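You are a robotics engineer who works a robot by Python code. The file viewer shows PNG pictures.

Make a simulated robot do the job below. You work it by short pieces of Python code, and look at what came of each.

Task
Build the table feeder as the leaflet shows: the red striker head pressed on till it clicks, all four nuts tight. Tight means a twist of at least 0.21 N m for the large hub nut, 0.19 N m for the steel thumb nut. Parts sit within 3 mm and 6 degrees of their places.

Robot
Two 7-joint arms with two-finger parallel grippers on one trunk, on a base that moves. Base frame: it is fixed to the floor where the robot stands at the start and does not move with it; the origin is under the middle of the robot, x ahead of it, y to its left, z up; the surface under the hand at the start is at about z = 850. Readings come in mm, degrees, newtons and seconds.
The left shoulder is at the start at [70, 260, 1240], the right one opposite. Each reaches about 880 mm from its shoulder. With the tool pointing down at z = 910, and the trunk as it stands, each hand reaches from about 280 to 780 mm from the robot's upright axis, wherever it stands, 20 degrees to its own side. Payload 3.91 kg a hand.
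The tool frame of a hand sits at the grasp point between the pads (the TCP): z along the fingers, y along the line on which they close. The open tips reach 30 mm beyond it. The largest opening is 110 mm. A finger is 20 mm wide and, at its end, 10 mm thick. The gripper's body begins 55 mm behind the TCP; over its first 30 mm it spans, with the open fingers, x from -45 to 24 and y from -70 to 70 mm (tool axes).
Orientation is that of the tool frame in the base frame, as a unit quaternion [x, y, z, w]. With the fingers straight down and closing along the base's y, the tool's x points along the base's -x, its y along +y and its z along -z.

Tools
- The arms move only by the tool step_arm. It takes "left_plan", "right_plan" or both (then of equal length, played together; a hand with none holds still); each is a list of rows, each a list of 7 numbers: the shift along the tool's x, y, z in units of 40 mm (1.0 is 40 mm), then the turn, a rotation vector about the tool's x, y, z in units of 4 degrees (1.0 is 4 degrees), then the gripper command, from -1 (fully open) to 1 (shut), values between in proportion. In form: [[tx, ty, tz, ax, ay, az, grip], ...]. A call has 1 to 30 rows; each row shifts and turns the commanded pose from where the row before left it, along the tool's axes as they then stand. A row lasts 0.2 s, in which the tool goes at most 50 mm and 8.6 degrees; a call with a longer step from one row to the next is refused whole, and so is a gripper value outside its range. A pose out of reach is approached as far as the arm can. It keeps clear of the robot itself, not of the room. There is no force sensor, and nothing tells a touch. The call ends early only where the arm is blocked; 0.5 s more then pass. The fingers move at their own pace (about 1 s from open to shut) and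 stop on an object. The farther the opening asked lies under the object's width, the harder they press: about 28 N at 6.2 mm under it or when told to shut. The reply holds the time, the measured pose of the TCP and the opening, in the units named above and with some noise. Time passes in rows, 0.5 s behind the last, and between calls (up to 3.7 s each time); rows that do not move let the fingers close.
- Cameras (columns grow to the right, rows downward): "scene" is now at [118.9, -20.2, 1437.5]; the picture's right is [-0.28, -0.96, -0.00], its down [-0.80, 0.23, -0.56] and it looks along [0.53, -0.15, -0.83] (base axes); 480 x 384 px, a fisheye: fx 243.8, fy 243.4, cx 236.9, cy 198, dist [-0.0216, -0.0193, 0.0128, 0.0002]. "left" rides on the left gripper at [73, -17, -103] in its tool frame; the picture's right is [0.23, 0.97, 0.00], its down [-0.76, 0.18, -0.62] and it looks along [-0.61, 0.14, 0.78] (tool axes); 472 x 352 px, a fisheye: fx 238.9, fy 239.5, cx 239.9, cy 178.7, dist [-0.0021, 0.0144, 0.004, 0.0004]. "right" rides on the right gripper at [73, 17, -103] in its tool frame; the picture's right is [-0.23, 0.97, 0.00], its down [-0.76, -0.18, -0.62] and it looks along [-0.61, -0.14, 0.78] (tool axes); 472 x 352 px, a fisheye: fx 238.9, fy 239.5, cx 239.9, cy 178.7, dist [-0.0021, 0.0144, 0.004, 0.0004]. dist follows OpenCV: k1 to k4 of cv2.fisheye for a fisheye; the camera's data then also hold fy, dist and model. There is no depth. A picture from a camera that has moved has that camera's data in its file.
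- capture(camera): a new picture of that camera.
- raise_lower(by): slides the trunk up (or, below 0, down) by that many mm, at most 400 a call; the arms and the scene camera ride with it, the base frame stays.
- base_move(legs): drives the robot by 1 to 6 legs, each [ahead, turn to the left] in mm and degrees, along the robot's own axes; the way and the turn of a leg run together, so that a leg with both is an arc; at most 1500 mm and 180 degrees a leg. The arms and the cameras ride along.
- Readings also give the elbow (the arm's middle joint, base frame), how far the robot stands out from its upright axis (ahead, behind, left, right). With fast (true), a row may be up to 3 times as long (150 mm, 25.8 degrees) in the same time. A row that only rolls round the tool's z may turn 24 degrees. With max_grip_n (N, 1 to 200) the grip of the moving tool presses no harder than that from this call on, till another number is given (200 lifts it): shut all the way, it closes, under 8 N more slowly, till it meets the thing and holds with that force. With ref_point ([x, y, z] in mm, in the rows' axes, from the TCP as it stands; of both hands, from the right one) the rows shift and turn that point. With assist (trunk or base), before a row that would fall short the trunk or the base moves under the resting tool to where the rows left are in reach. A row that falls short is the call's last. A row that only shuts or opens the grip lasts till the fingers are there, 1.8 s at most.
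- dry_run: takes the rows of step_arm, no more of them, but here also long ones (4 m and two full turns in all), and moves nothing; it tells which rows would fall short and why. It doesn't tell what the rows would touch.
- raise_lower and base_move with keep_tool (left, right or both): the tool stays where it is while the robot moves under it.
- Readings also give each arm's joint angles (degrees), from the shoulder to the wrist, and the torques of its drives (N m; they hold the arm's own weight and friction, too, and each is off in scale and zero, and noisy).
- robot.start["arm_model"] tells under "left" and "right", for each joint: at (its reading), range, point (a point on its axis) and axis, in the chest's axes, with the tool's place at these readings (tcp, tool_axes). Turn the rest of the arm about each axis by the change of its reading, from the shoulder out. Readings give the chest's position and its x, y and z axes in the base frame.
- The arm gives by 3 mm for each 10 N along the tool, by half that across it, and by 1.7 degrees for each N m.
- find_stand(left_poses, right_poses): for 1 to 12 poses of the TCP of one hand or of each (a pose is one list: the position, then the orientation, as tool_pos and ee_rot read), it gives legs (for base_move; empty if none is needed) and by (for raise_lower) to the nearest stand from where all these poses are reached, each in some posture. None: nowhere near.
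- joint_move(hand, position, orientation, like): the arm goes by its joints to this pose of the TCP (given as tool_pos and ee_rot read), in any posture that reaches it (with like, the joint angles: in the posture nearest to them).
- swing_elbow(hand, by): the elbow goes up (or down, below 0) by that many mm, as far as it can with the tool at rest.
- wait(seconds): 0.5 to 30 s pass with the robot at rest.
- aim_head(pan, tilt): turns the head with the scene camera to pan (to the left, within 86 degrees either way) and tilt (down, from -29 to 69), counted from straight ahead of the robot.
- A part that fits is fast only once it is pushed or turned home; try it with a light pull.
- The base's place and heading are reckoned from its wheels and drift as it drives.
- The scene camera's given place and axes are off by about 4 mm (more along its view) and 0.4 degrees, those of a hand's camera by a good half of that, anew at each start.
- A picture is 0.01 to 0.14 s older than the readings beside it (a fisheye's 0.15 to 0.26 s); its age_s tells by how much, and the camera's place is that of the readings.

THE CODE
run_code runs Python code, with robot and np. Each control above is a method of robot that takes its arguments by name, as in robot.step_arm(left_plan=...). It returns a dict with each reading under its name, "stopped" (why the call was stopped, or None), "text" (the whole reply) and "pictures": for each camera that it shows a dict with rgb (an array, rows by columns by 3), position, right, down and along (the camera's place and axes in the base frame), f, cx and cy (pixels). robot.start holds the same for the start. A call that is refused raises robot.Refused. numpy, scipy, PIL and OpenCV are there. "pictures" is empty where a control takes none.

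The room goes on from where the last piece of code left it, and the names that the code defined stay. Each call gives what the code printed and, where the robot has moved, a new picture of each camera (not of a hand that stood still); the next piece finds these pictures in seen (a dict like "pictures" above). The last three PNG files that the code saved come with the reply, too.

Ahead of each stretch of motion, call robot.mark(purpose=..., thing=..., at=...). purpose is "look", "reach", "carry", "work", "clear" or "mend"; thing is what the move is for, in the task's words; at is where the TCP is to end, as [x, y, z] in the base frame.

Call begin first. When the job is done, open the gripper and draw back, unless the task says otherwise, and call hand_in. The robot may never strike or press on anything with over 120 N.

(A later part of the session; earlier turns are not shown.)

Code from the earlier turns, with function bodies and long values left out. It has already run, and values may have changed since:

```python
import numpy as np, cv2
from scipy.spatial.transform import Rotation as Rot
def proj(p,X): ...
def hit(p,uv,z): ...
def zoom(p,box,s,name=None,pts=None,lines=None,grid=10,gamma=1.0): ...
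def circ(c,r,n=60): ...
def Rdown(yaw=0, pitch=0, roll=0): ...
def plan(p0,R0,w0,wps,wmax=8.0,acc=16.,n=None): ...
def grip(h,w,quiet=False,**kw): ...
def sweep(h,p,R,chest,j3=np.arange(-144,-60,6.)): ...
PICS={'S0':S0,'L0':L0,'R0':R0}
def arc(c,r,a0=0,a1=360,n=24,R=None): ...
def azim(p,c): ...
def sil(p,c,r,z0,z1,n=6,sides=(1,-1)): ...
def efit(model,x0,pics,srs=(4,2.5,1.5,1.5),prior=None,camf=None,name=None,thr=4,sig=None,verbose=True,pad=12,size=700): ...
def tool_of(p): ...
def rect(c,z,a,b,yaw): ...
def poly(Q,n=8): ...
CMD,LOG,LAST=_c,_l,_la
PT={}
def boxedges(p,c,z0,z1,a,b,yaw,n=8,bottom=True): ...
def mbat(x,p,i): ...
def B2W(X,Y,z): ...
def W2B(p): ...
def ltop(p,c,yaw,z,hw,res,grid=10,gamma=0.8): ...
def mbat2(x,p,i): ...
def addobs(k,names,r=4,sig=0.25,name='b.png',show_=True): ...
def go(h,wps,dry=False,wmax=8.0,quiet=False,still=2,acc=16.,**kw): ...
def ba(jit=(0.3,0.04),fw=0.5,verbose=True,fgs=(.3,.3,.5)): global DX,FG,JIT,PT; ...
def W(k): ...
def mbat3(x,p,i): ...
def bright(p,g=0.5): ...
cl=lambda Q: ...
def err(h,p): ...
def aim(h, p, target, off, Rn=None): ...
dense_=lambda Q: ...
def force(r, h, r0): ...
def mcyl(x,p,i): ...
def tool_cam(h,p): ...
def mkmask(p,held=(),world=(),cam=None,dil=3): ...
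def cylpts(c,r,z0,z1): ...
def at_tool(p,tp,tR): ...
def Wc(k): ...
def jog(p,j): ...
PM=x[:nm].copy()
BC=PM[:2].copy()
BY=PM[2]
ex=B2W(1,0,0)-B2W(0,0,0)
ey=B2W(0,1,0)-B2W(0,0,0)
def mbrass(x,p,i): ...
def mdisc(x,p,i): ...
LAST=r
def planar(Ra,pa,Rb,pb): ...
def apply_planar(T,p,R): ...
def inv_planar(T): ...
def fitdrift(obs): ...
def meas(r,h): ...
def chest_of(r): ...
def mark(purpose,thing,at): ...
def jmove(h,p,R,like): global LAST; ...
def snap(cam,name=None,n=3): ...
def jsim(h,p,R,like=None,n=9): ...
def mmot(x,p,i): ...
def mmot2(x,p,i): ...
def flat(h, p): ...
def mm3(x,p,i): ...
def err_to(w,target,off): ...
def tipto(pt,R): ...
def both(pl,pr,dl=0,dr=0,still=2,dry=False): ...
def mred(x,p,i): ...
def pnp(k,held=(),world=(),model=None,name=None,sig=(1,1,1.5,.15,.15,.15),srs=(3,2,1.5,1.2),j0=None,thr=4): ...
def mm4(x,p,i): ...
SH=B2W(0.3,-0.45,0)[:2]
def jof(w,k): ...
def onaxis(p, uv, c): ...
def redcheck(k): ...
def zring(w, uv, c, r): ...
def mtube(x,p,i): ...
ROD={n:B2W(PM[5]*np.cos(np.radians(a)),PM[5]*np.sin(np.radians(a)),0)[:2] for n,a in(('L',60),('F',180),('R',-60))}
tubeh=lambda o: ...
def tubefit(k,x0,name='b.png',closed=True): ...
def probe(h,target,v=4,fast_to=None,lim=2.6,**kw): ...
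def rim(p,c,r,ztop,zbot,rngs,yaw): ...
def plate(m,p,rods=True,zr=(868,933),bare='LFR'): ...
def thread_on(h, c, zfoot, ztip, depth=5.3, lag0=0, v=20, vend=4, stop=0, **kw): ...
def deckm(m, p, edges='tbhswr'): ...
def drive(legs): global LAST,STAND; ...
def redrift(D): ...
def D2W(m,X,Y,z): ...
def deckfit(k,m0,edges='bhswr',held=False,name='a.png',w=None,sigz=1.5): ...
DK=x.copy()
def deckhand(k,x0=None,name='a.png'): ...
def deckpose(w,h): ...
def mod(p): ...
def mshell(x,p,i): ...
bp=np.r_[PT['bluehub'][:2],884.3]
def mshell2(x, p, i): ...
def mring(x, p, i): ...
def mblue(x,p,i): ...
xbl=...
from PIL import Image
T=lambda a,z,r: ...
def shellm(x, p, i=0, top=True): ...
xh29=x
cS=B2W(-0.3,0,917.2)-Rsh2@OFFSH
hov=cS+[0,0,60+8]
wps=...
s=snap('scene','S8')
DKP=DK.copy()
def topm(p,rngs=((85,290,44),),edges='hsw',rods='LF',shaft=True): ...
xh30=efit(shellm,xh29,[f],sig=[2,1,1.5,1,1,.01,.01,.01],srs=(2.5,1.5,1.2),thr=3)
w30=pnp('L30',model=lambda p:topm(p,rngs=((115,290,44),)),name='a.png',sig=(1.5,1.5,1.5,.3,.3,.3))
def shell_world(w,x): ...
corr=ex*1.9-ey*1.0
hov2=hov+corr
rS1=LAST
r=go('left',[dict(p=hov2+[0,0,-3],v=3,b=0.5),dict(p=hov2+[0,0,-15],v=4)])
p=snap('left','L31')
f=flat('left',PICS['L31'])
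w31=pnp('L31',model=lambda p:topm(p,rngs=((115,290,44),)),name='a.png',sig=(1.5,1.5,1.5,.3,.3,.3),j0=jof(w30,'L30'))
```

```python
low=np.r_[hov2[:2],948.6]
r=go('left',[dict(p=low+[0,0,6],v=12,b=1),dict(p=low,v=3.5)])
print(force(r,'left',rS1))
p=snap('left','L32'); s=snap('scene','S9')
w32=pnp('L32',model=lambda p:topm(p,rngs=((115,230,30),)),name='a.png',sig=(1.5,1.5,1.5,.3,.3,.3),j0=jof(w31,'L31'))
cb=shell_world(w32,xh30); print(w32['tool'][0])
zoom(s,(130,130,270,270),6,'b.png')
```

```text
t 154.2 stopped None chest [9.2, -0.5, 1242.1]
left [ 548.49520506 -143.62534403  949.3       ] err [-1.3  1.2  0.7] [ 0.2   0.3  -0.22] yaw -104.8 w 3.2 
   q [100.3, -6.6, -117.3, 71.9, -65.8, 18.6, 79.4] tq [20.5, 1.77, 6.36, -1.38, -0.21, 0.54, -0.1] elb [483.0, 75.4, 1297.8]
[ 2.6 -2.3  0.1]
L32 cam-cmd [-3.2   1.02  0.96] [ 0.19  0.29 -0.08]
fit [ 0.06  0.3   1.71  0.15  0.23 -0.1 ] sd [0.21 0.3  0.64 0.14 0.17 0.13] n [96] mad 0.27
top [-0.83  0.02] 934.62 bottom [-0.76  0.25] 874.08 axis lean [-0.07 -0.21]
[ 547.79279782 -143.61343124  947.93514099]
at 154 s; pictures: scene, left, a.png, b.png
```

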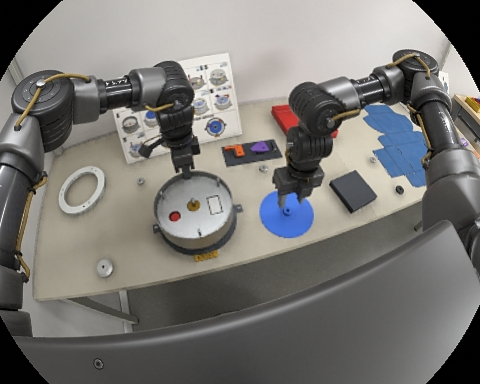

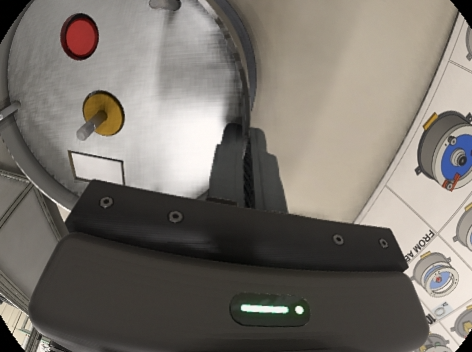

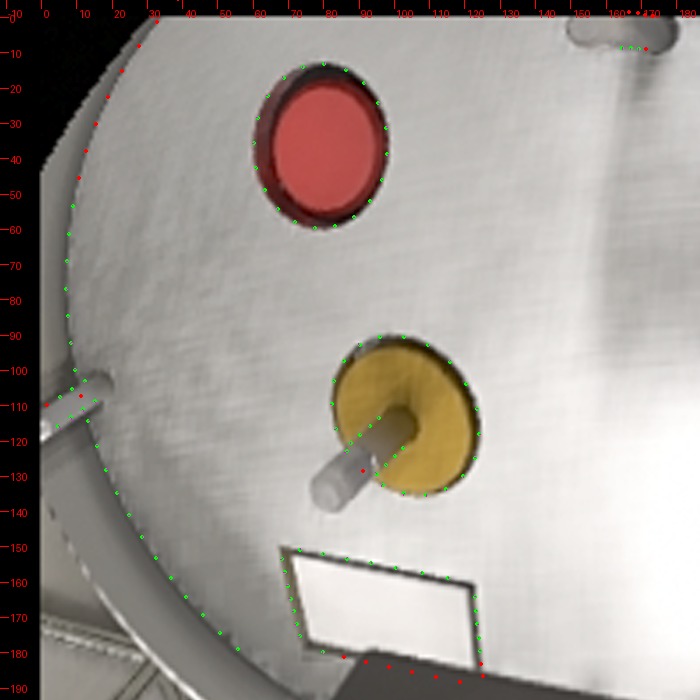

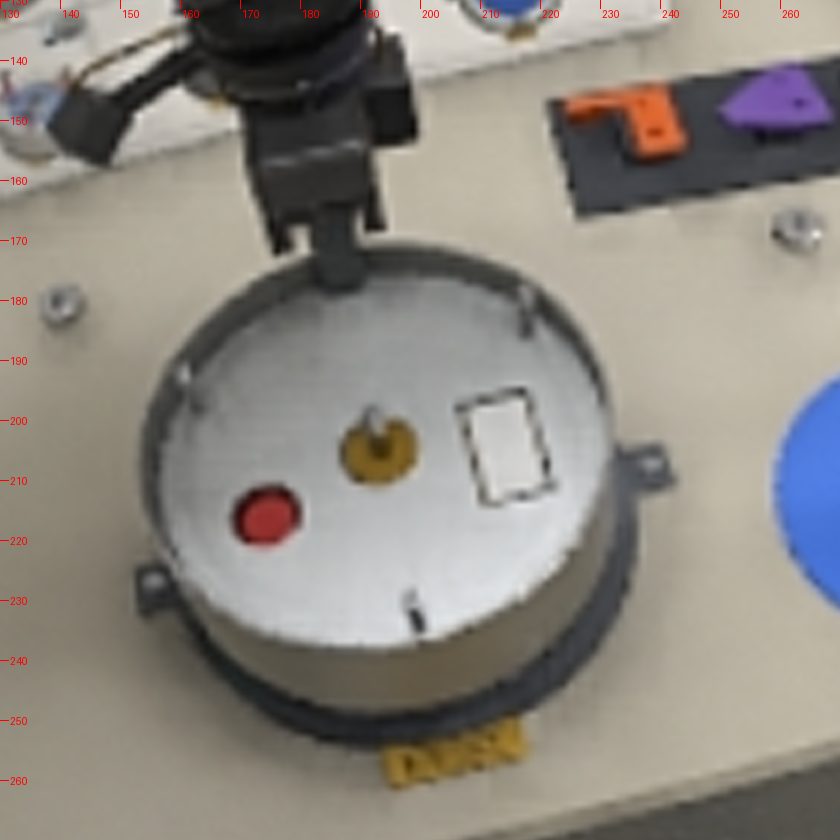

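```python
mark('clear','grey shell',low+[0,0,45])
r=grip('left',24)
r=go('left',[dict(p=low+[0,0,45],w=34,v=22)])
p=snap('left','L33'); s=snap('scene','S10'); pr_=snap('right','R37')
zoom(p,(0,0,300,250),4,'a.png',gamma=0.8); zoom(s,(130,130,270,270),6,'b.png'); zoom(pr_,(0,20,160,300),4,'c.png',gamma=0.7)
```

```text
t 155.0 stopped None chest [9.2, -0.7, 1242.1]
left [ 549.38979001 -140.82360925  949.6       ] err [-0.4  4.   1. ] [0.11 0.23 0.04] yaw -104.6 w 23.5 
   q [100.3, -6.4, -117.2, 72.2, -65.7, 18.4, 79.5] tq [18.94, -0.19, 5.44, -1.31, -0.19, 0.41, -0.17] elb [482.6, 76.2, 1294.3]
t 156.5 stopped None chest [9.3, -1.7, 1241.9]
left [ 547.99423932 -143.12631163  992.6       ] err [-1.8  1.7 -1. ] [ 0.    0.   -0.12] yaw -104.8 w 36.7 
   q [105.2, -6.0, -115.9, 73.9, -67.5, 22.1, 80.2] tq [20.2, 1.31, 5.71, -2.14, -0.04, 0.07, -0.15] elb [477.1, 78.4, 1323.4]
L33 cam-cmd [-1.65  1.93  0.23] [ 0.14  0.17 -0.05]
R37 cam-cmd [ 1.55 -0.61 -1.67] [ 0.02  0.02 -0.3 ]
at 157 s; pictures: scene, left, a.png, b.png, c.png
```

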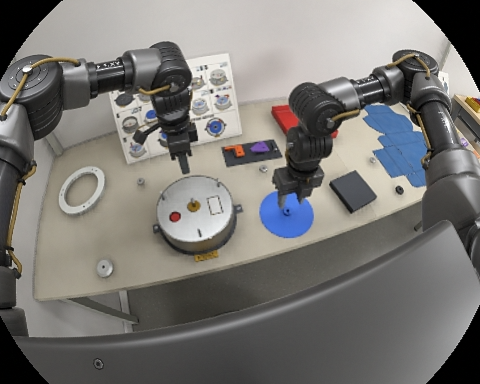

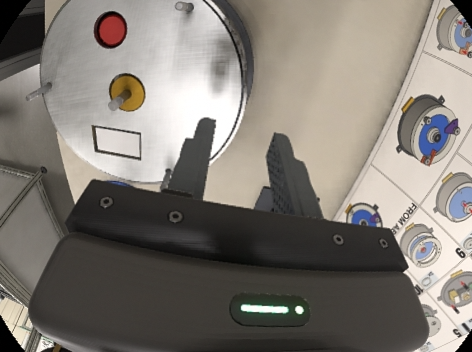

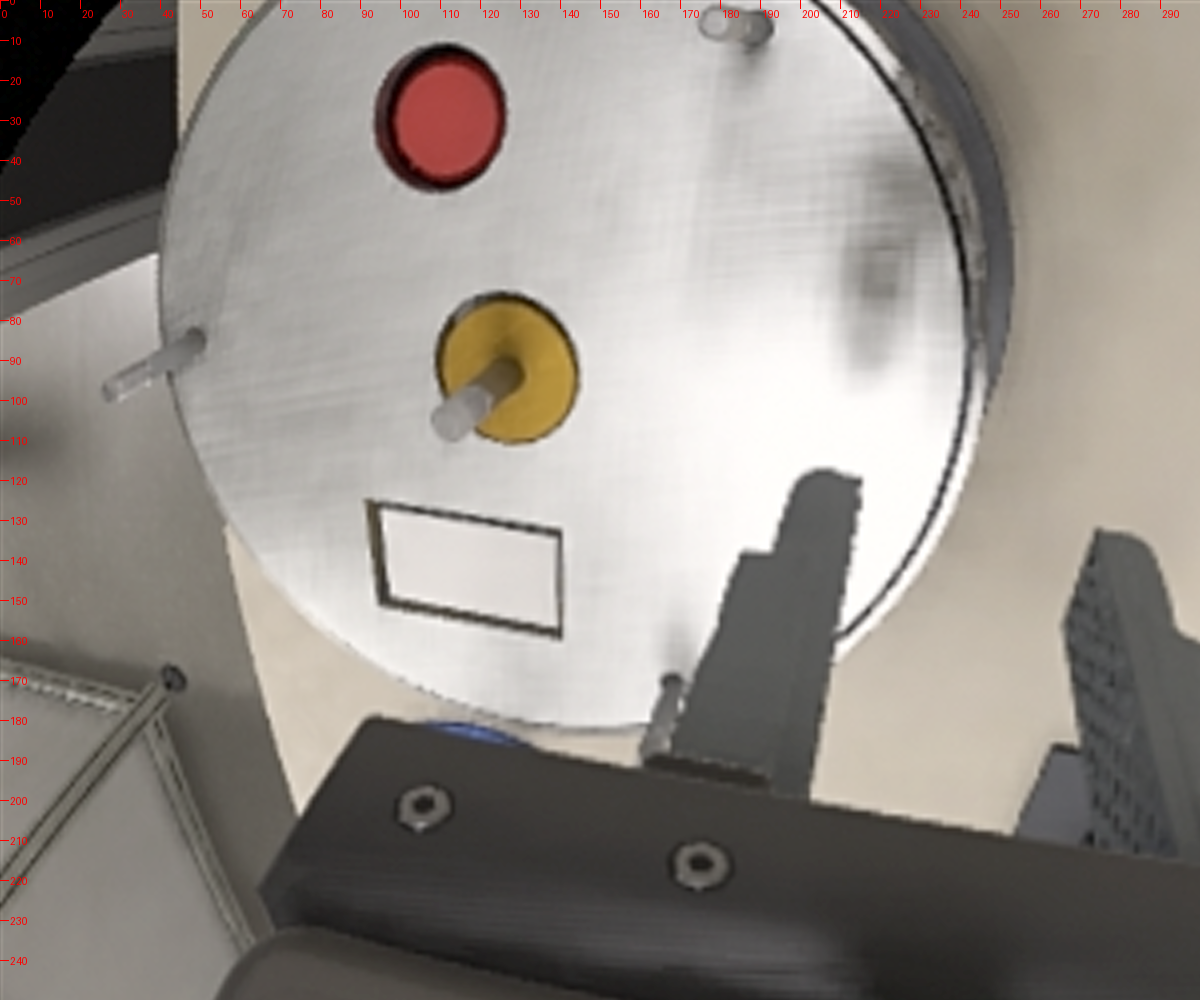

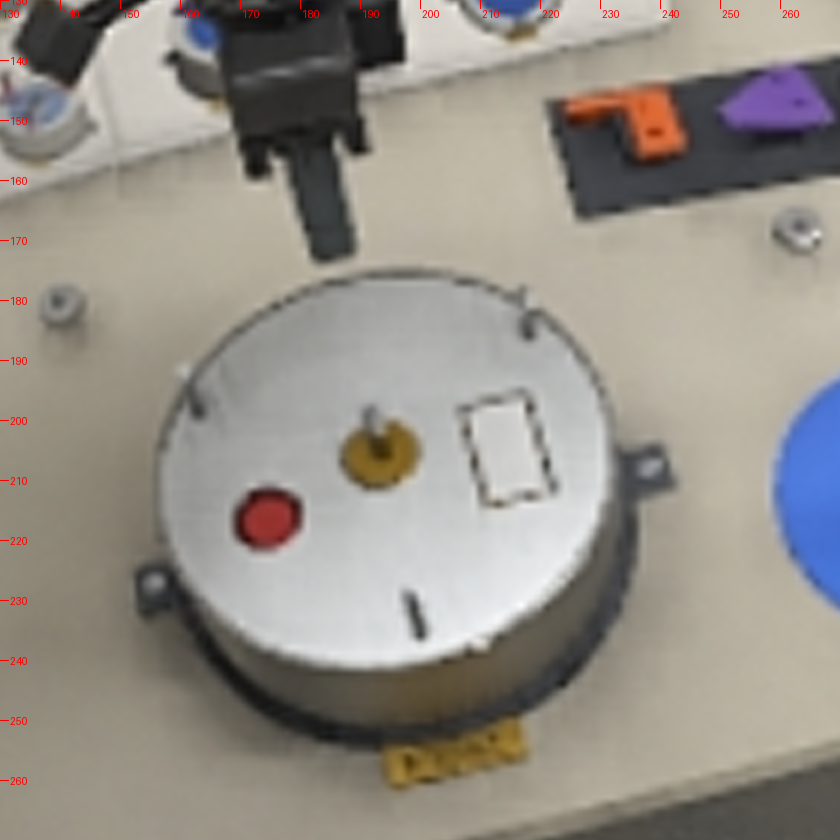

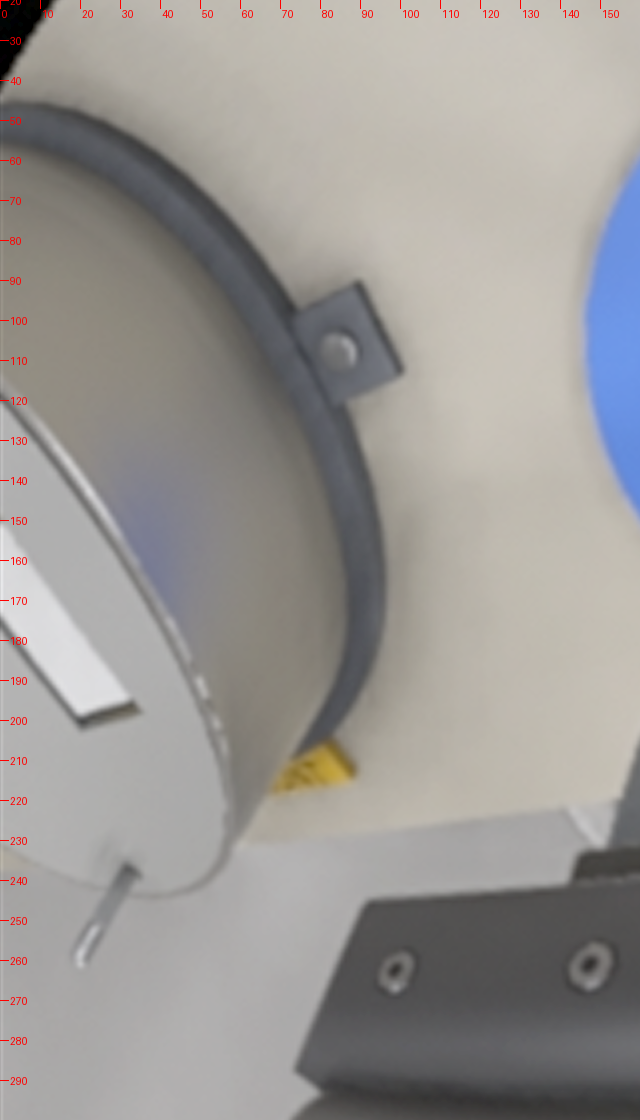

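```python
w33=pnp('L33',model=lambda p:topm(p,rngs=()),sig=(1.5,1.5,1.5,.3,.3,.3),j0=[-1,0.5,-1])
w37=pnp('R37',model=lambda p:rim(p,np.r_[BC[:2],0],PM[3],PM[4],849.7,((215,258,12),(282,320,12)),BY)+[arc(B2W(0,-PM[8],PM[9]),PM[10],0,360,12)]+sil(p,ROD['F'],2.6,920,936,4)+poly(rect(B2W(DKP[10],DKP[11],917),917,DKP[12],DKP[13],BY),7),sig=(1.5,1.5,1.5,.3,.3,.3),name='a.png')
def shm(x,p,i):
    Rr=Rot.from_euler('xy',x[3:5],degrees=True).as_matrix(); c=np.array(x[:3]); cb=c-Rr@[0,0,x[5]]
    if i==0: return [arc(c,100,BY-20,BY+50,16,R=Rr),arc(c,97.4,BY-20,BY+50,16,R=Rr),arc(c,100,BY+125,BY+190,14,R=Rr)]
    return [arc(cb,100,BY+215,BY+320,20,R=Rr),arc(c,100,BY+215,BY+290,14,R=Rr),arc(c,97.4,BY+215,BY+290,14,R=Rr)]
x=efit(shm,[BC[0],BC[1],915.5,0,0,58.5],[w33,w37],sig=[3,3,3,2,2,1],srs=(3,2,1.5,1.2),name='b.png'); print(W2B(x[:3]))
print(xbl, bp)
```

```text
fit [-1.4   1.15  0.2  -0.29 -0.53 -0.1 ] sd [0.46 0.42 0.89 0.21 0.38 0.11] n [86] mad 0.16
fit [  0.81  -3.79 -10.99   3.76  -0.15  -0.2 ] sd [0.98 0.63 1.14 0.36 0.32 0.27] n [43] mad 0.16
fit [ 452.87 -119.69  914.69   -1.14   -0.77   55.37] sd [0.09 0.19 0.25 0.14 0.27 0.34] n [40, 28] mad 0.18
[-0.26690037 -0.4631342 ]
[ 341.21957073 -342.70289567  852.14325556   77.76036715  862.15927768   11.83761121    3.94489011] [ 342.9065103  -343.71705237  884.3       ]
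at 157 s; pictures: a.png, b.png
```

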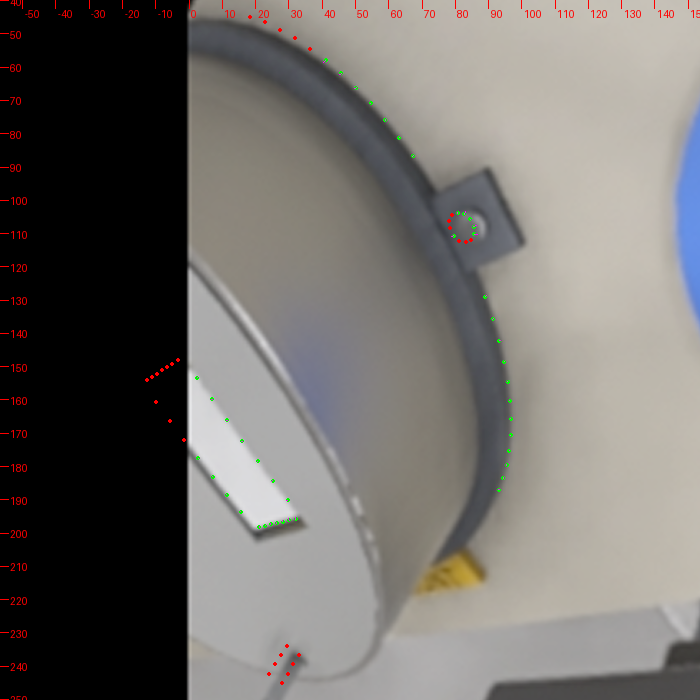

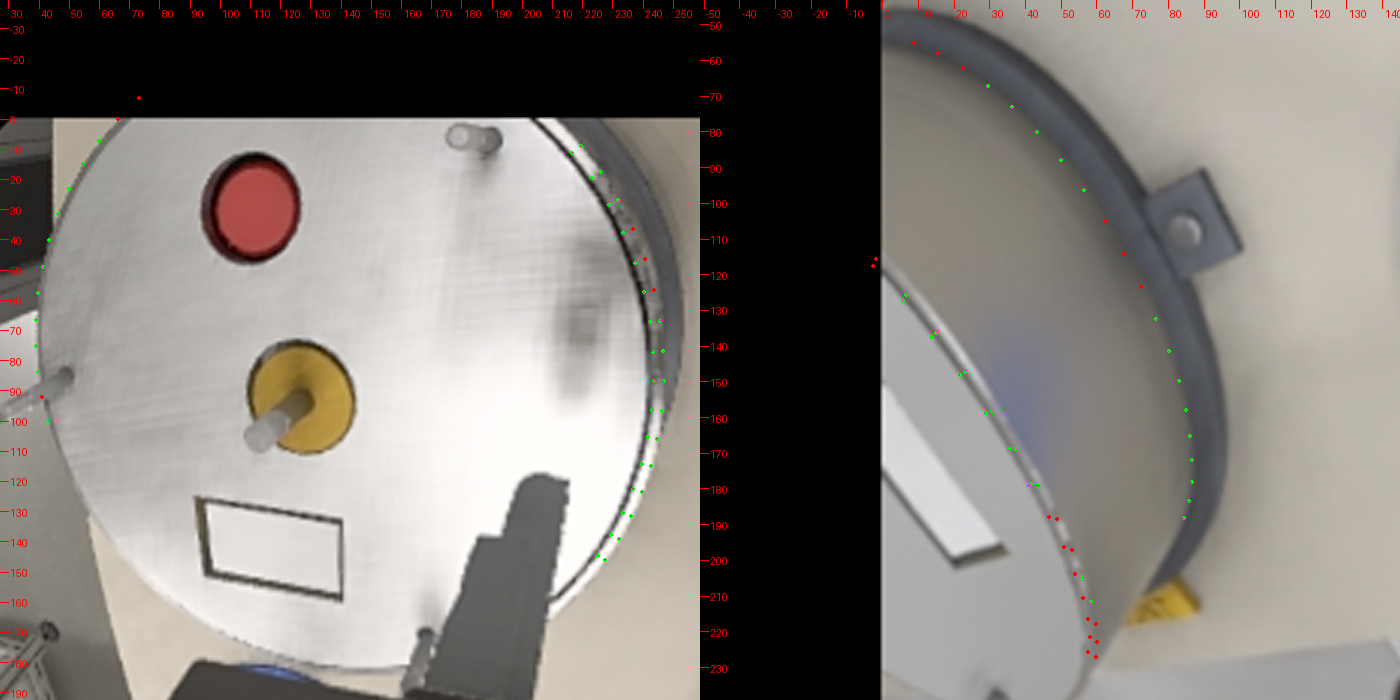

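```python
def bluem(x,p,i=0,rng=(0,360,48)):
    c=np.array([x[0],x[1],x[2]]); az=azim(p,c)
    return [arc(c,x[3],*rng),arc([x[0],x[1],x[4]],x[5],0,360,20),arc([x[0],x[1],x[4]],x[6],0,360,12)]
w=Wc('R37'); w['mask']=mkmask(w,cam=w)
xb37=efit(bluem,xbl,[w],sig=[3,3,.3,1,1,.5,.5],srs=(4,2.5,1.5,1.2),name='a.png')
print(PT['cone'])
for yw in (150,180,210,240,270):
    for z in (884,930,1040):
        o=sweep('left',np.r_[PT['cone'][:2],z],Rdown(BY+yw),chest_of(LAST))
        print(yw,z,o if not isinstance(o,list) else o[:3])
```

```text
fit [ 341.92 -342.62  852.13   77.85  862.3    11.75    3.99] sd [0.18 0.11 0.38 0.18 0.49 0.17 0.1 ] n [63] mad 0.07
[440.88967176 177.87540027 863.48646076]
150 884 [array([  93.66854247,   42.24318461, -120.        ,  130.59417346,  -66.70416003,  -15.33703278,  -36.01808914]), array([  97.307327  ,   40.46513979, -126.        ,  130.6282747 ,  -61.87928299,  -15.23194935,  -35.92304673]), array([ 100.77062504,   38.29216043, -132.        ,  130.66129029,  -56.77736118,  -15.12987286,  -35.81649717])]
150 930 [array([ 108.82743042,   38.59196925, -132.        ,  134.95408926,  -58.15636384,   -9.39813419,  -32.26926716]), array([ 112.0988896 ,   35.98783866, -138.        ,  134.90012383,  -52.68392661,   -9.55652469,  -32.44581001]), array([ 105.33737405,   40.76913614, -126.        ,  135.00997773,  -63.2922696 ,   -9.23375768,  -32.11221543])]
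150 1040 [array([ 132.83958486,   36.42705047, -138.        ,  139.82190176,  -53.02626064,    8.22288486,  -28.83338741]), array([ 129.55930093,   39.06774305, -132.        ,  139.97866876,  -58.35617917,    8.70439661,  -28.34947368]), array([ 126.05947249,   41.27664236, -126.        ,  140.14049421,  -63.34986689,    9.20168595,  -27.91973043])]
180 884 [array([  93.66795231,   42.2466992 , -120.        ,  130.59737316,  -66.70513848,  -15.33891287,   -6.01850332]), array([  97.30677735,   40.46873497, -126.        ,  130.63140991,  -61.88045308,  -15.23402325,   -5.92363706]), array([ 100.77011511,   38.29584836, -132.        ,  130.66436326,  -56.77871739,  -15.13213403,   -5.81728431])]
180 930 [array([ 108.82720832,   38.59566864, -132.        ,  134.95735058,  -58.15802474,   -9.40011989,   -2.26976394]), array([ 112.09869687,   35.99164743, -138.        ,  134.90331865,  -52.68579971,   -9.558709  ,   -2.4465222 ]), array([ 105.33712197,   40.77273788, -126.        ,  135.01330739,  -63.29371053,   -9.23553896,   -2.11252163])]
180 1040 [array([ 132.84042482,   36.43087622, -138.        ,  139.82535183,  -53.02846556,    8.22171834,    1.16621993]), array([ 129.56012764,   39.07146658, -132.        ,  139.98219037,  -58.3580869 ,    8.70345756,    1.65033038]), array([ 126.06028542,   41.2802754 , -126.        ,  140.14408772,  -63.35147449,    9.20097601,    2.0802459 ])]
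210 884 [array([  93.66710528,   42.248291  , -120.        ,  130.60188282,  -66.70629757,  -15.34155382,   23.98420959]), array([  97.30597175,   40.47035504, -126.        ,  130.63583022,  -61.88165078,  -15.23693278,   24.07883267]), array([ 100.76934984,   38.29750019, -132.        ,  130.66869708,  -56.77994507,  -15.13530379,   24.18491364])]
210 930 [array([ 108.82681493,   38.5972255 , -132.        ,  134.96193326,  -58.15916872,   -9.40295105,   27.73279044]), array([ 112.09832848,   35.99324319, -138.        ,  134.90780666,  -52.68699932,   -9.56182294,   27.55571872]), array([ 105.33670276,   40.77426029, -126.        ,  135.01798791,  -63.29478903,   -9.23807747,   27.8903106 ])]
210 1040 [array([ 132.84141943,   36.43252431, -138.        ,  139.83014203,  -53.02901881,    8.21985938,   31.16872025]), array([ 129.5611199 ,   39.07308704, -132.        ,  139.98708084,  -58.3584589 ,    8.70191754,   31.65314044]), array([ 126.06127501,   41.28187273, -126.        ,  140.14908079,  -63.35166175,    9.19976282,   32.08333003])]
240 884 [array([  93.66622821,   42.24753297, -120.        ,  130.60649418,  -66.70732689,  -15.34424813,   53.98932331]), array([  97.30512591,   40.46956541, -126.        ,  130.64035128,  -61.88255528,  -15.23989852,   54.08370131]), array([ 100.76853412,   38.29667279, -132.        ,  130.67313057,  -56.78071536,  -15.13853302,   54.1895083 ])]
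240 930 [array([ 108.82635549,   38.59622209, -132.        ,  134.96660947,  -58.15948919,   -9.40586932,   57.73771207]), array([ 112.09788296,   35.99219778, -138.        ,  134.91238537,  -52.68720388,   -9.56503241,   57.56031279]), array([ 105.33622859,   40.77329486, -126.        ,  135.02276525,  -63.2952161 ,   -9.24069326,   57.89552296])]
240 1040 [array([ 132.84230201,   36.43155253, -138.        ,  139.83498885,  -53.02777172,    8.21780571,   61.17344389]), array([ 129.5620117 ,   39.07216965, -132.        ,  139.99202982,  -58.35719511,    8.70018884,   61.65820392]), array([ 126.06217598,   41.28100578, -126.        ,  140.15413557,  -63.35037812,    9.19837111,   62.08869599])]
270 884 [array([  93.66555622,   42.24462792, -120.        ,  130.60997155,  -66.7079506 ,  -15.34627379,   83.99546784]), array([  97.30446661,   40.46657731, -126.        ,  130.64376159,  -61.88292417,  -15.24212573,   84.0896645 ]), array([ 100.76788665,   38.29358751, -132.        ,  130.67647568,  -56.78082175,  -15.14095639,   84.19526874])]
270 930 [array([ 108.82595323,   38.59292691, -132.        ,  134.97012608,  -58.15890012,   -9.40809277,   87.74368232]), array([ 112.09747981,   35.98879092, -138.        ,  134.9158278 ,  -52.68635839,   -9.56747744,   87.56602911]), array([ 105.33582662,   40.77009994, -126.        ,  135.0263592 ,  -63.29487717,   -9.24268542,   87.90171893])]
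270 1040 [array([ 132.84283613,   36.42822091, -138.        ,  139.83859341,  -53.02505819,    8.21610741,   91.17912511]), array([ 129.56256411,   39.06895987, -132.        ,  139.99571105,  -58.35463391,    8.69873445,   91.66416405]), array([ 126.06274693,   41.27790651, -126.        ,  140.15789746,  -63.34796733,    9.19717355,   92.09490599])]
at 157 s; pictures: a.png
```

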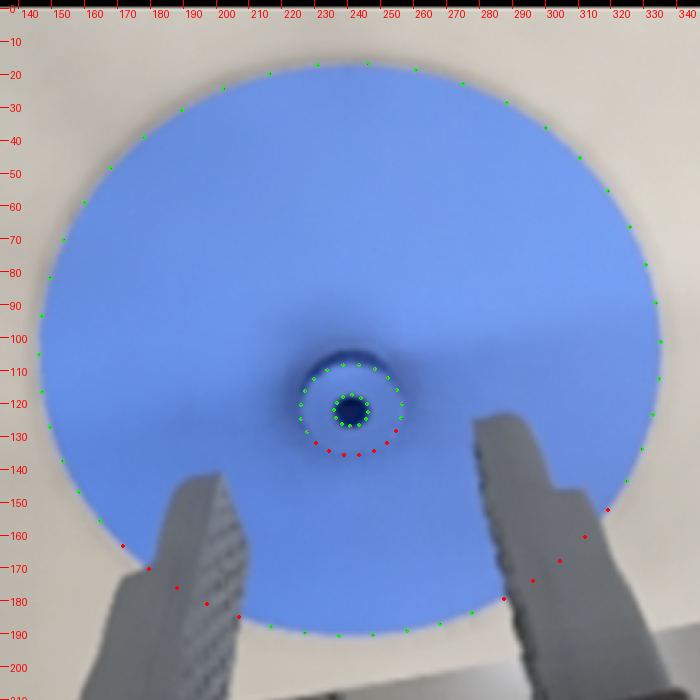

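```python
bp=np.array([341.6,-342.65,883.7]); Rbl=CMD['right'][1]
Rcn=Rdown(BY+250); cnp=np.r_[PT['cone'][:2],925.]
p0=CMD['left'][0]
pl=plan(*CMD['left'],[dict(p=p0+(cnp-p0)*[0.65,0.65,0]+[0,0,4],v=48,b=30),dict(p=cnp,R=Rcn,w=72,v=40)])
pr=plan(*CMD['right'],[dict(p=bp+[0,0,10],w=38,v=14,b=2),dict(p=bp,v=4)])
both(pl,pr,dry=True)
mark('reach','blue disc',bp)
r=both(pl,pr,dr=max(0,len(pl)-len(pr)),still=1)
rB0=r
r=grip('right',0)
p=snap('right','R38'); pL=snap('left','L34')
zoom(pL,(170,40,330,200),6,'a.png')
```

```text
11 rows: every row is in reach
t 159.9 stopped None chest [9.8, 0.4, 1238.9]
left [440.86900103 180.16718246 924.        ] err [-0.   2.3 -1. ] [ 0.05  0.15 -0.24] yaw -124.9 w 71.6 
   q [102.0, 42.4, -121.7, 134.6, -66.8, -9.6, 67.1] tq [14.07, -3.01, 5.83, 0.89, 0.1, 0.11, -0.12] elb [482.8, 387.9, 1281.6]
right [ 342.77607267 -340.82343877  883.6       ] err [ 1.2  1.8 -0.1] [ 0.01  0.11 -0.32] yaw 165.1 w 38.1 
   q [94.6, 35.5, -119.5, 124.2, -65.3, -11.5, -4.0] tq [19.1, 0.05, 7.63, -0.4, -0.29, 0.0, 0.4] elb [279.9, -541.6, 1251.6]
t 160.7 stopped None chest [9.9, 0.4, 1238.9]
right [ 342.97626563 -340.92305191  883.7       ] err [ 1.4  1.7 -0. ] [-0.1   0.13 -0.32] yaw 165.1 w 22.9 
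   q [94.6, 35.5, -119.5, 124.2, -65.4, -11.5, -4.0] tq [18.66, 0.21, 7.52, -0.25, -0.1, 0.02, 0.3] elb [279.9, -541.6, 1251.6]
R38 cam-cmd [ 1.76  1.14 -2.06] [-0.1   0.   -0.42]
L34 cam-cmd [-0.97  1.43 -0.66] [ 0.03  0.16 -0.11]
at 161 s; pictures: scene, right, left, a.png
```

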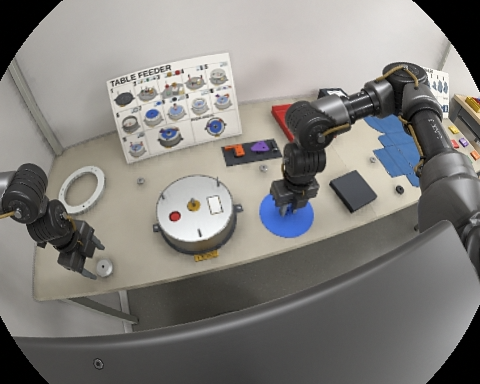

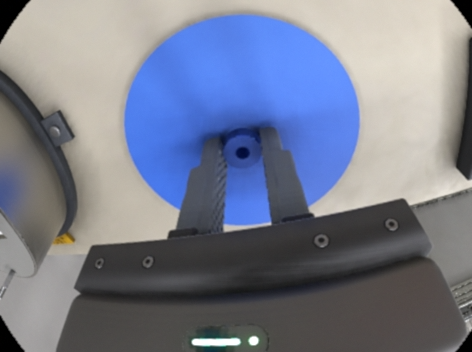

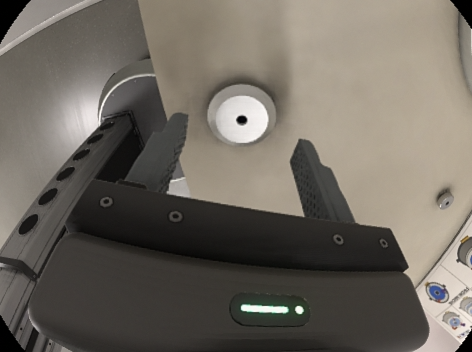

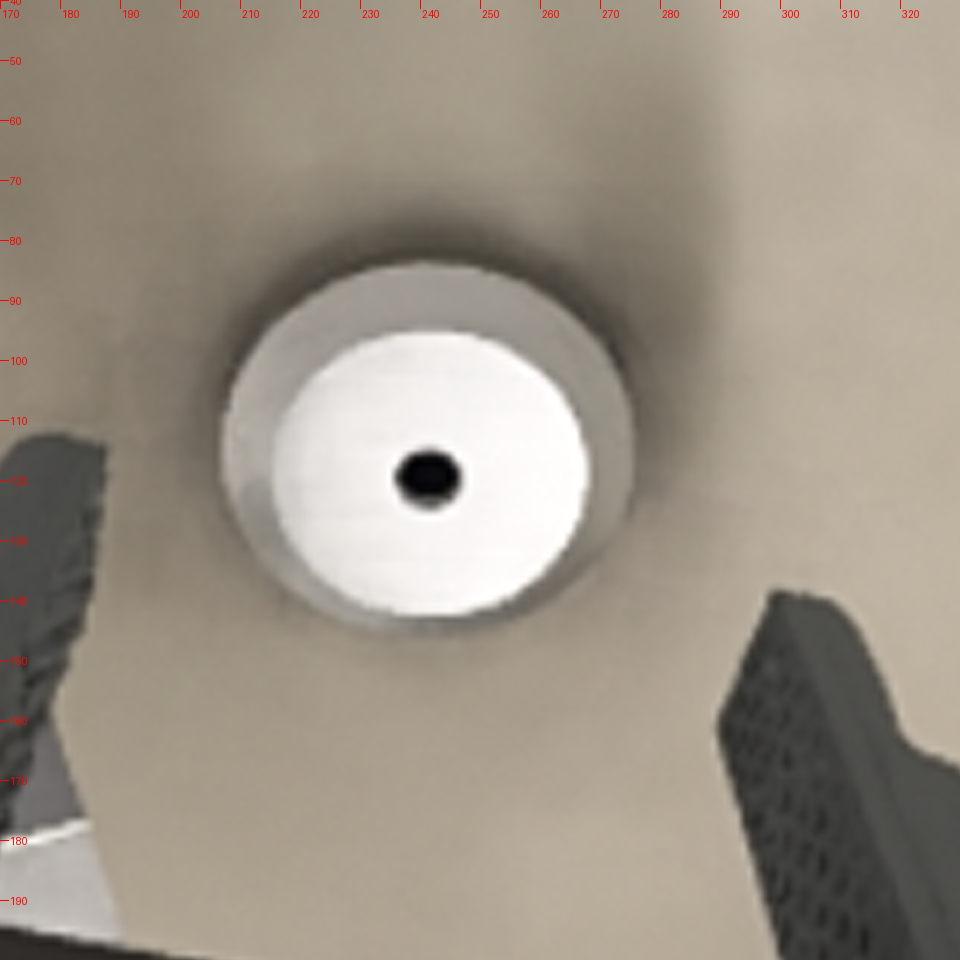

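```python
f=flat('right',PICS['R38']); f['mask']=mkmask(dict(f),cam=f) if False else None; f.pop('mask')
def blueh(x,p,i=0):
    # cx,cy,z of disc top, rx,ry
    Rr=Rot.from_euler('xy',x[3:5],degrees=True).as_matrix(); c=np.array(x[:3]); ch=c+Rr@[0,0,10.15]
    return [arc(c,77.85,-112,112,40,R=Rr),arc(c,77.85,168,192,5,R=Rr),arc(ch,3.99,0,360,14,R=Rr),arc(ch,11.75,-40,40,6,R=Rr)]
xh38=efit(blueh,[0,0,-31.5,0,0],[f],sig=[2,.5,1,1,1],srs=(4,2.5,1.5,1.2),name='a.png')
p0=CMD['right'][0]; zb=-xh38[2]+2.6
hovb=np.r_[SH[:2],947.8+11+zb]-np.array([1.3,-0.5,0]); print(hovb)
wps=[dict(p=p0+[0,0,15],v=10,b=3),dict(p=p0+[0,0,100],v=36,b=22),dict(p=p0+(hovb-p0)*[.25,.25,0]+[0,0,hovb[2]+8-p0[2]],v=36,b=15),dict(p=hovb+[0,0,3],v=36,b=2),dict(p=hovb,v=6)]
pl=plan(*CMD['right'],wps,acc=11)
for p_,R_,w_ in pl: print(W2B(p_).round(0),round(p_[2]-zb,1),end=' | ')
go('right',wps,dry=True,acc=11)
```

```text
fit [  0.17   0.13 -31.81   0.04  -0.17] sd [0.05 0.07 0.1  0.13 0.15] n [65] mad 0.09
[ 452.12421576 -119.31967454  993.21264552]
[ -52. -244.] 856.6 | [ -52. -244.] 866.4 | [ -52. -244.] 883.0 | [ -52. -244.] 909.8 | [ -51. -241.] 943.2 | [ -45. -212.] 958.7 | [ -38. -179.] 966.1 | [ -31. -145.] 965.8 | [ -24. -111.] 964.8 | [-17. -78.] 963.9 | [-10. -45.] 963.0 | [ -5. -20.] 962.3 | [-2. -4.] 961.9 | [-1. -0.] 958.8 | 14 rows: every row is in reach
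at 161 s; pictures: scene, a.png
```

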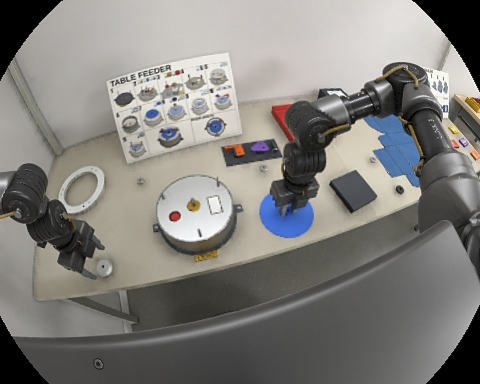

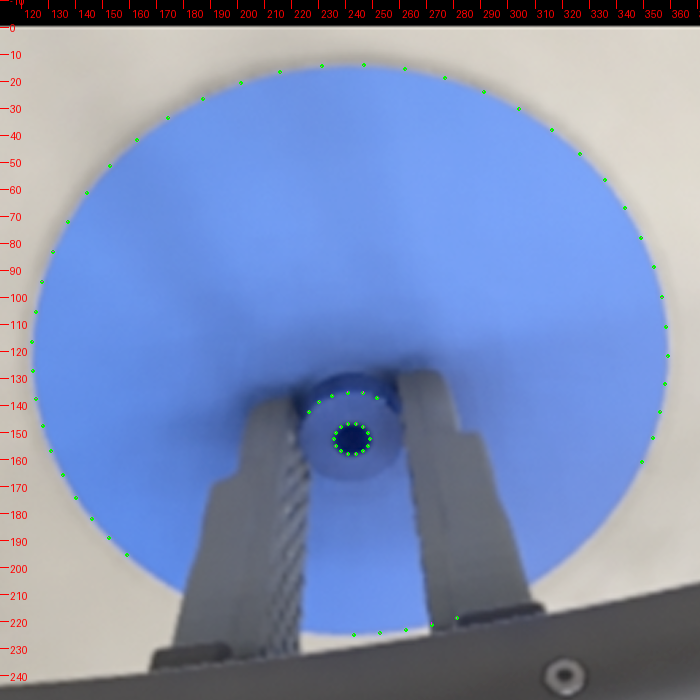

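```python
mark('carry','blue disc',np.r_[SH[:2],917.8+zb])
r=go('right',wps,acc=11)
p=snap('right','R39'); s=snap('scene','S11')
f=flat('right',p); xh39=efit(blueh,xh38,[f],sig=[2,.5,1,1,1],srs=(4,2.5,1.5,1.2))
w=Wc('R39')
zoom(w,(90,0,400,250),4,'a.png',gamma=0.8,pts=[np.r_[ROD[k][:2],950.3] for k in 'LRF'],lines=[circ(np.r_[BC[:2],917],95.5),circ(np.r_[BC[:2],915],100),circ(np.r_[BC[:2],857.2],PM[3])])
```

```text
t 164.2 stopped None chest [9.9, 0.6, 1239.0]
right [ 454.14704765 -118.80770525  992.5       ] err [ 2.   0.5 -0.7] [ 0.01  0.11 -0.32] yaw 165.1 w 22.8 
   q [105.3, -0.2, -107.9, 100.4, -69.7, 12.0, 11.1] tq [22.01, 3.02, 8.77, -2.98, -0.29, 0.03, 0.38] elb [375.7, -331.6, 1332.7]
R39 cam-cmd [ 2.39  2.59 -1.32] [ 0.06  0.14 -0.31]
fit [ -0.05   0.17 -31.71  -0.02  -0.39] sd [0.06 0.08 0.11 0.14 0.19] n [63] mad 0.11
at 164 s; pictures: scene, right, a.png
```

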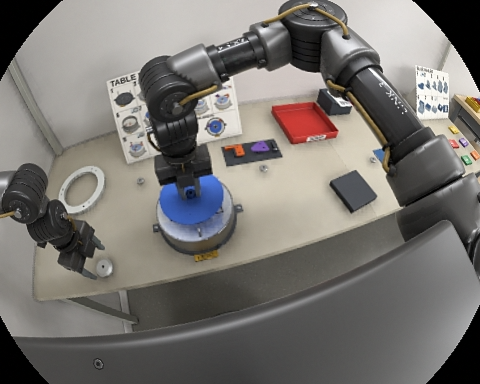

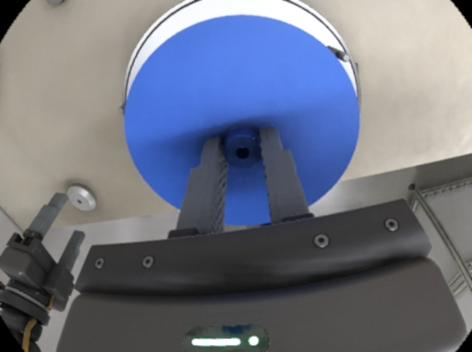

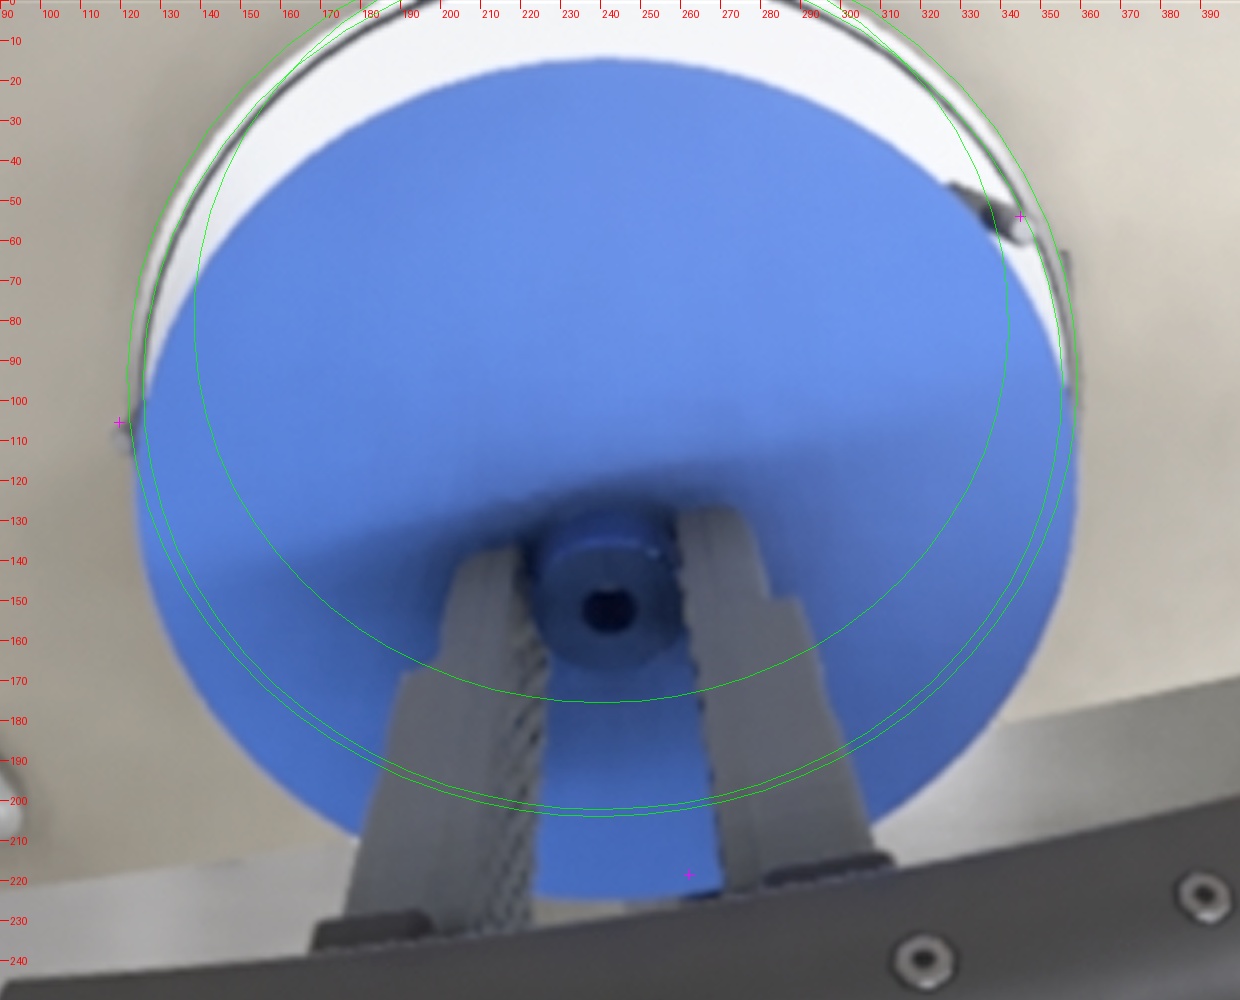

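```python
def m39(p):
    E=[arc(np.r_[BC[:2],917],95.5,BY-75,BY-62,4),arc(np.r_[BC[:2],917],95.5,BY-54,BY-25,10),arc(np.r_[BC[:2],917],95.5,BY+5,BY+54,16)]
    E+=sil(p,ROD['R'],2.6,922,936,4)+sil(p,ROD['R'],2.5,939,948,3)
    for k,rg in(('R',(110,250)),('L',(100,200))):
        az=azim(p,ROD[k]); E.append(arc(np.r_[ROD[k][:2],950.3],2.2,az+rg[0],az+rg[1],5))
    return E
for j0 in ([2.0,-0.3,0],[2.5,0,-0.5],[1.5,-1,0.3]):
    w39=pnp('R39',model=m39,sig=(1.5,1.5,.7,.15,.15,.15),j0=j0,name='a.png',srs=(2,1.5,1.2,1.0))
    off=np.array([xh39[0],-xh39[1],-xh39[2]+2.6])
    e=err_to(w39,np.r_[SH[:2],947.8],off); print(jof(w39,'R39').round(2),e.round(2))
a=zoom(w39,(315,35,365,80),14,pts=[np.r_[ROD['R'][:2],950.3],np.r_[ROD['R'][:2],917]],lines=[circ(np.r_[ROD['R'][:2],950.3],2.5),circ(np.r_[BC[:2],917],95.5)])
b=zoom(w39,(100,80,150,125),14,pts=[np.r_[ROD['L'][:2],950.3]],lines=[circ(np.r_[ROD['L'][:2],950.3],2.5),circ(np.r_[BC[:2],917],95.5)])
Image.fromarray(np.hstack([np.array(b),np.array(a)])).save('b.png')
```

```text
fit [ 0.89 -0.51 -1.46  0.04  0.04 -1.  ] sd [0.34 0.31 0.58 0.18 0.2  0.28] n [38] mad 0.07
[ 2.89 -0.81 -1.46] [-1.57  0.11 -9.64]
fit [ 0.43 -0.83 -0.94  0.06  0.07 -0.94] sd [0.36 0.32 0.57 0.19 0.22 0.28] n [39] mad 0.09
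[ 2.93 -0.83 -1.44] [-1.59  0.12 -9.66]
fit [ 1.37  0.18 -1.81  0.04  0.02 -1.05] sd [0.33 0.31 0.58 0.18 0.2  0.28] n [38] mad 0.07
[ 2.87 -0.82 -1.51] [-1.56  0.12 -9.59]
at 164 s; pictures: a.png, b.png
```

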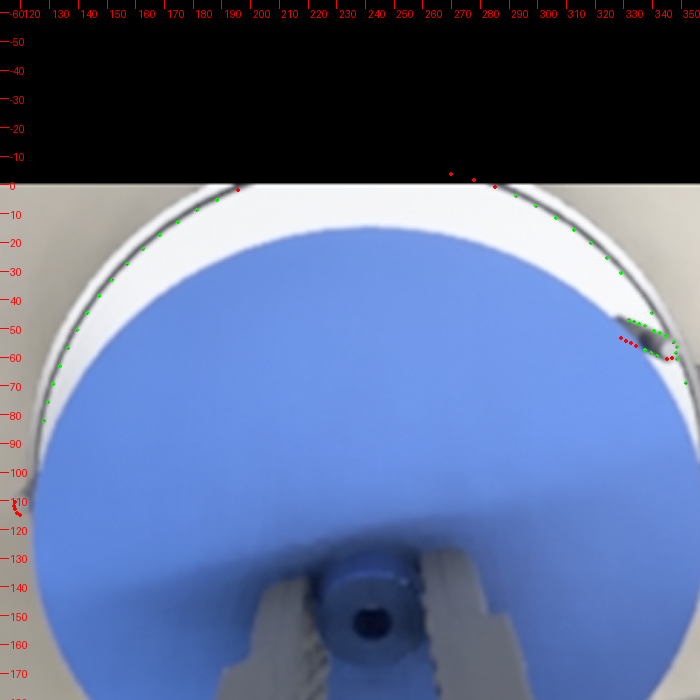

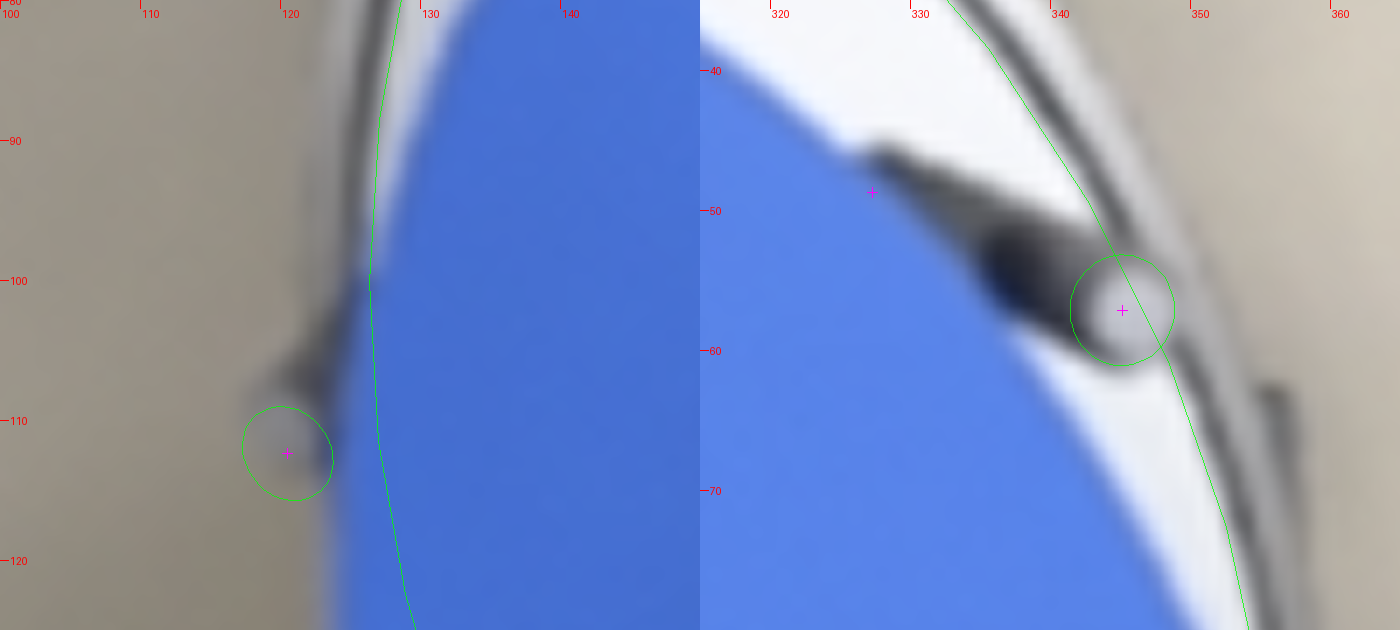

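```python
def pnp2(k,model,pts=(),j0=None,sig=(1.5,1.5,1,.15,.15,.3),srs=(2,1.5,1.2),name=None,thr=4,wt=4.,held=(),world=()):
    w=Wc(k)
    if j0 is not None: w=jog(w,np.r_[j0,np.zeros(6)][:6])
    w['mask']=mkmask(w,held=held,world=world,cam=w)
    pri=(lambda x:np.concatenate([wt*(proj(jog(w,x),np.array(X))-uv) for X,uv in pts])) if len(pts) else None
    j=efit(lambda x,p,i:model(p),np.zeros(6),[w],camf=lambda x,p,i:jog(p,x),sig=sig,srs=srs,name=name,pad=5,thr=thr,prior=pri)
    w=jog(w,j)
    if len(pts): print('pt res',[(proj(w,np.array(X))-uv).round(1) for X,uv in pts])
    return w
RT={k:np.r_[ROD[k][:2],950.3] for k in 'LFR'}
w39=pnp2('R39',m39,[(RT['R'],(345.4,57.2)),(RT['L'],(120.2,110.7))],j0=[2.3,-0.5,-0.7,0,0,-0.3],wt=8)
e=err_to(w39,np.r_[SH[:2],947.8],off); print(jof(w39,'R39').round(2),e.round(2))
print(W2B(np.r_[SH[:2],0]))
# where the shaft's tip stood in the last left pictures, relative to the deck's holes
for w_,uv in ((w30,(117,103.3)),(w33,(111.7,105.2)),(w32,(81.5,134.3))):
    print(W2B(hit(w_,uv,947.8)).round(2))
```

```text
fit [-0.49 -0.38 -1.11  0.04 -0.65 -0.3 ] sd [0.22 0.23 0.26 0.16 0.19 0.06] n [40] mad 0.09
pt res [array([-0., -0.]), array([0., 0.])]
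[ 1.81 -0.88 -1.81] [-0.89  0.18 -9.29]
[ 0.3  -0.45]
[1.11 0.99]
[1.27 1.34]
[2.01 1.2 ]
at 164 s; pictures: none, as the robot has not moved
```

```python
def shaftm(x,p,i):
    c=np.array([x[0],x[1]]); az=azim(p,c)
    return sil(p,c,x[2],920,935,6)+sil(p,c,x[2]-0.1,937,946,4)+[arc([x[0],x[1],x[3]],x[2]-0.5,az+120,az+240,5),arc([x[0],x[1],917.8],x[2],az-50,az+50,4)]
for ws in ([w30],[w31],[w32],[w33],[w30,w31,w32,w33]):
    for w_ in ws: w_.pop('mask',None)
    x=efit(shaftm,[SH[0],SH[1],3.75,947.8],ws,sig=[2,2,.1,.5],srs=(2.5,1.5,1.2),name='a.png',size=400,thr=3); print(W2B(x[:3]).round(2))
def rodm(x,p,i):
    c=np.array([x[0],x[1]]); az=azim(p,c)
    return sil(p,c,2.6,920,936,6)+sil(p,c,2.5,939,948,4)+[arc([x[0],x[1],950.3],2.1,az+120,az+240,5)]
for k in 'LF':
    x=efit(rodm,ROD[k][:2],[w30,w33],sig=[2,2],srs=(2.5,1.5,1.2),thr=3,name='b'+k+'.png',size=400); print(k,W2B(np.r_[x,0])-W2B(np.r_[ROD[k][:2],0]))
```

```text
fit [ 453.2  -119.72    3.93  946.92] sd [0.28 0.17 0.1  0.65] n [29] mad 0.18
[ 0.06 -0.41]
fit [ 453.25 -119.81    3.92  947.92] sd [0.21 0.13 0.08 0.42] n [26] mad 0.10
[ 0.13 -0.49]
fit [ 453.49 -119.67    3.85  946.86] sd [0.2  0.12 0.07 0.33] n [29] mad 0.11
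[ 0.33 -0.29]
fit [ 454.16 -119.5     3.86  946.92] sd [0.25 0.15 0.08 0.57] n [29] mad 0.11
[0.93 0.04]
fit [ 453.41 -119.74    3.92  946.63] sd [0.14 0.08 0.04 0.26] n [29, 27, 29, 29] mad 0.18
[ 0.26 -0.38]
fit [513.8  -58.37] sd [0.2  0.13] n [17, 13] mad 0.52
L [0.42270776 0.15517867]
fit [371.93 -97.61] sd [0.5  0.12] n [22, 17] mad 0.28
F [1.40657653 0.45574888]
at 164 s; pictures: a.png, bL.png, bF.png
```

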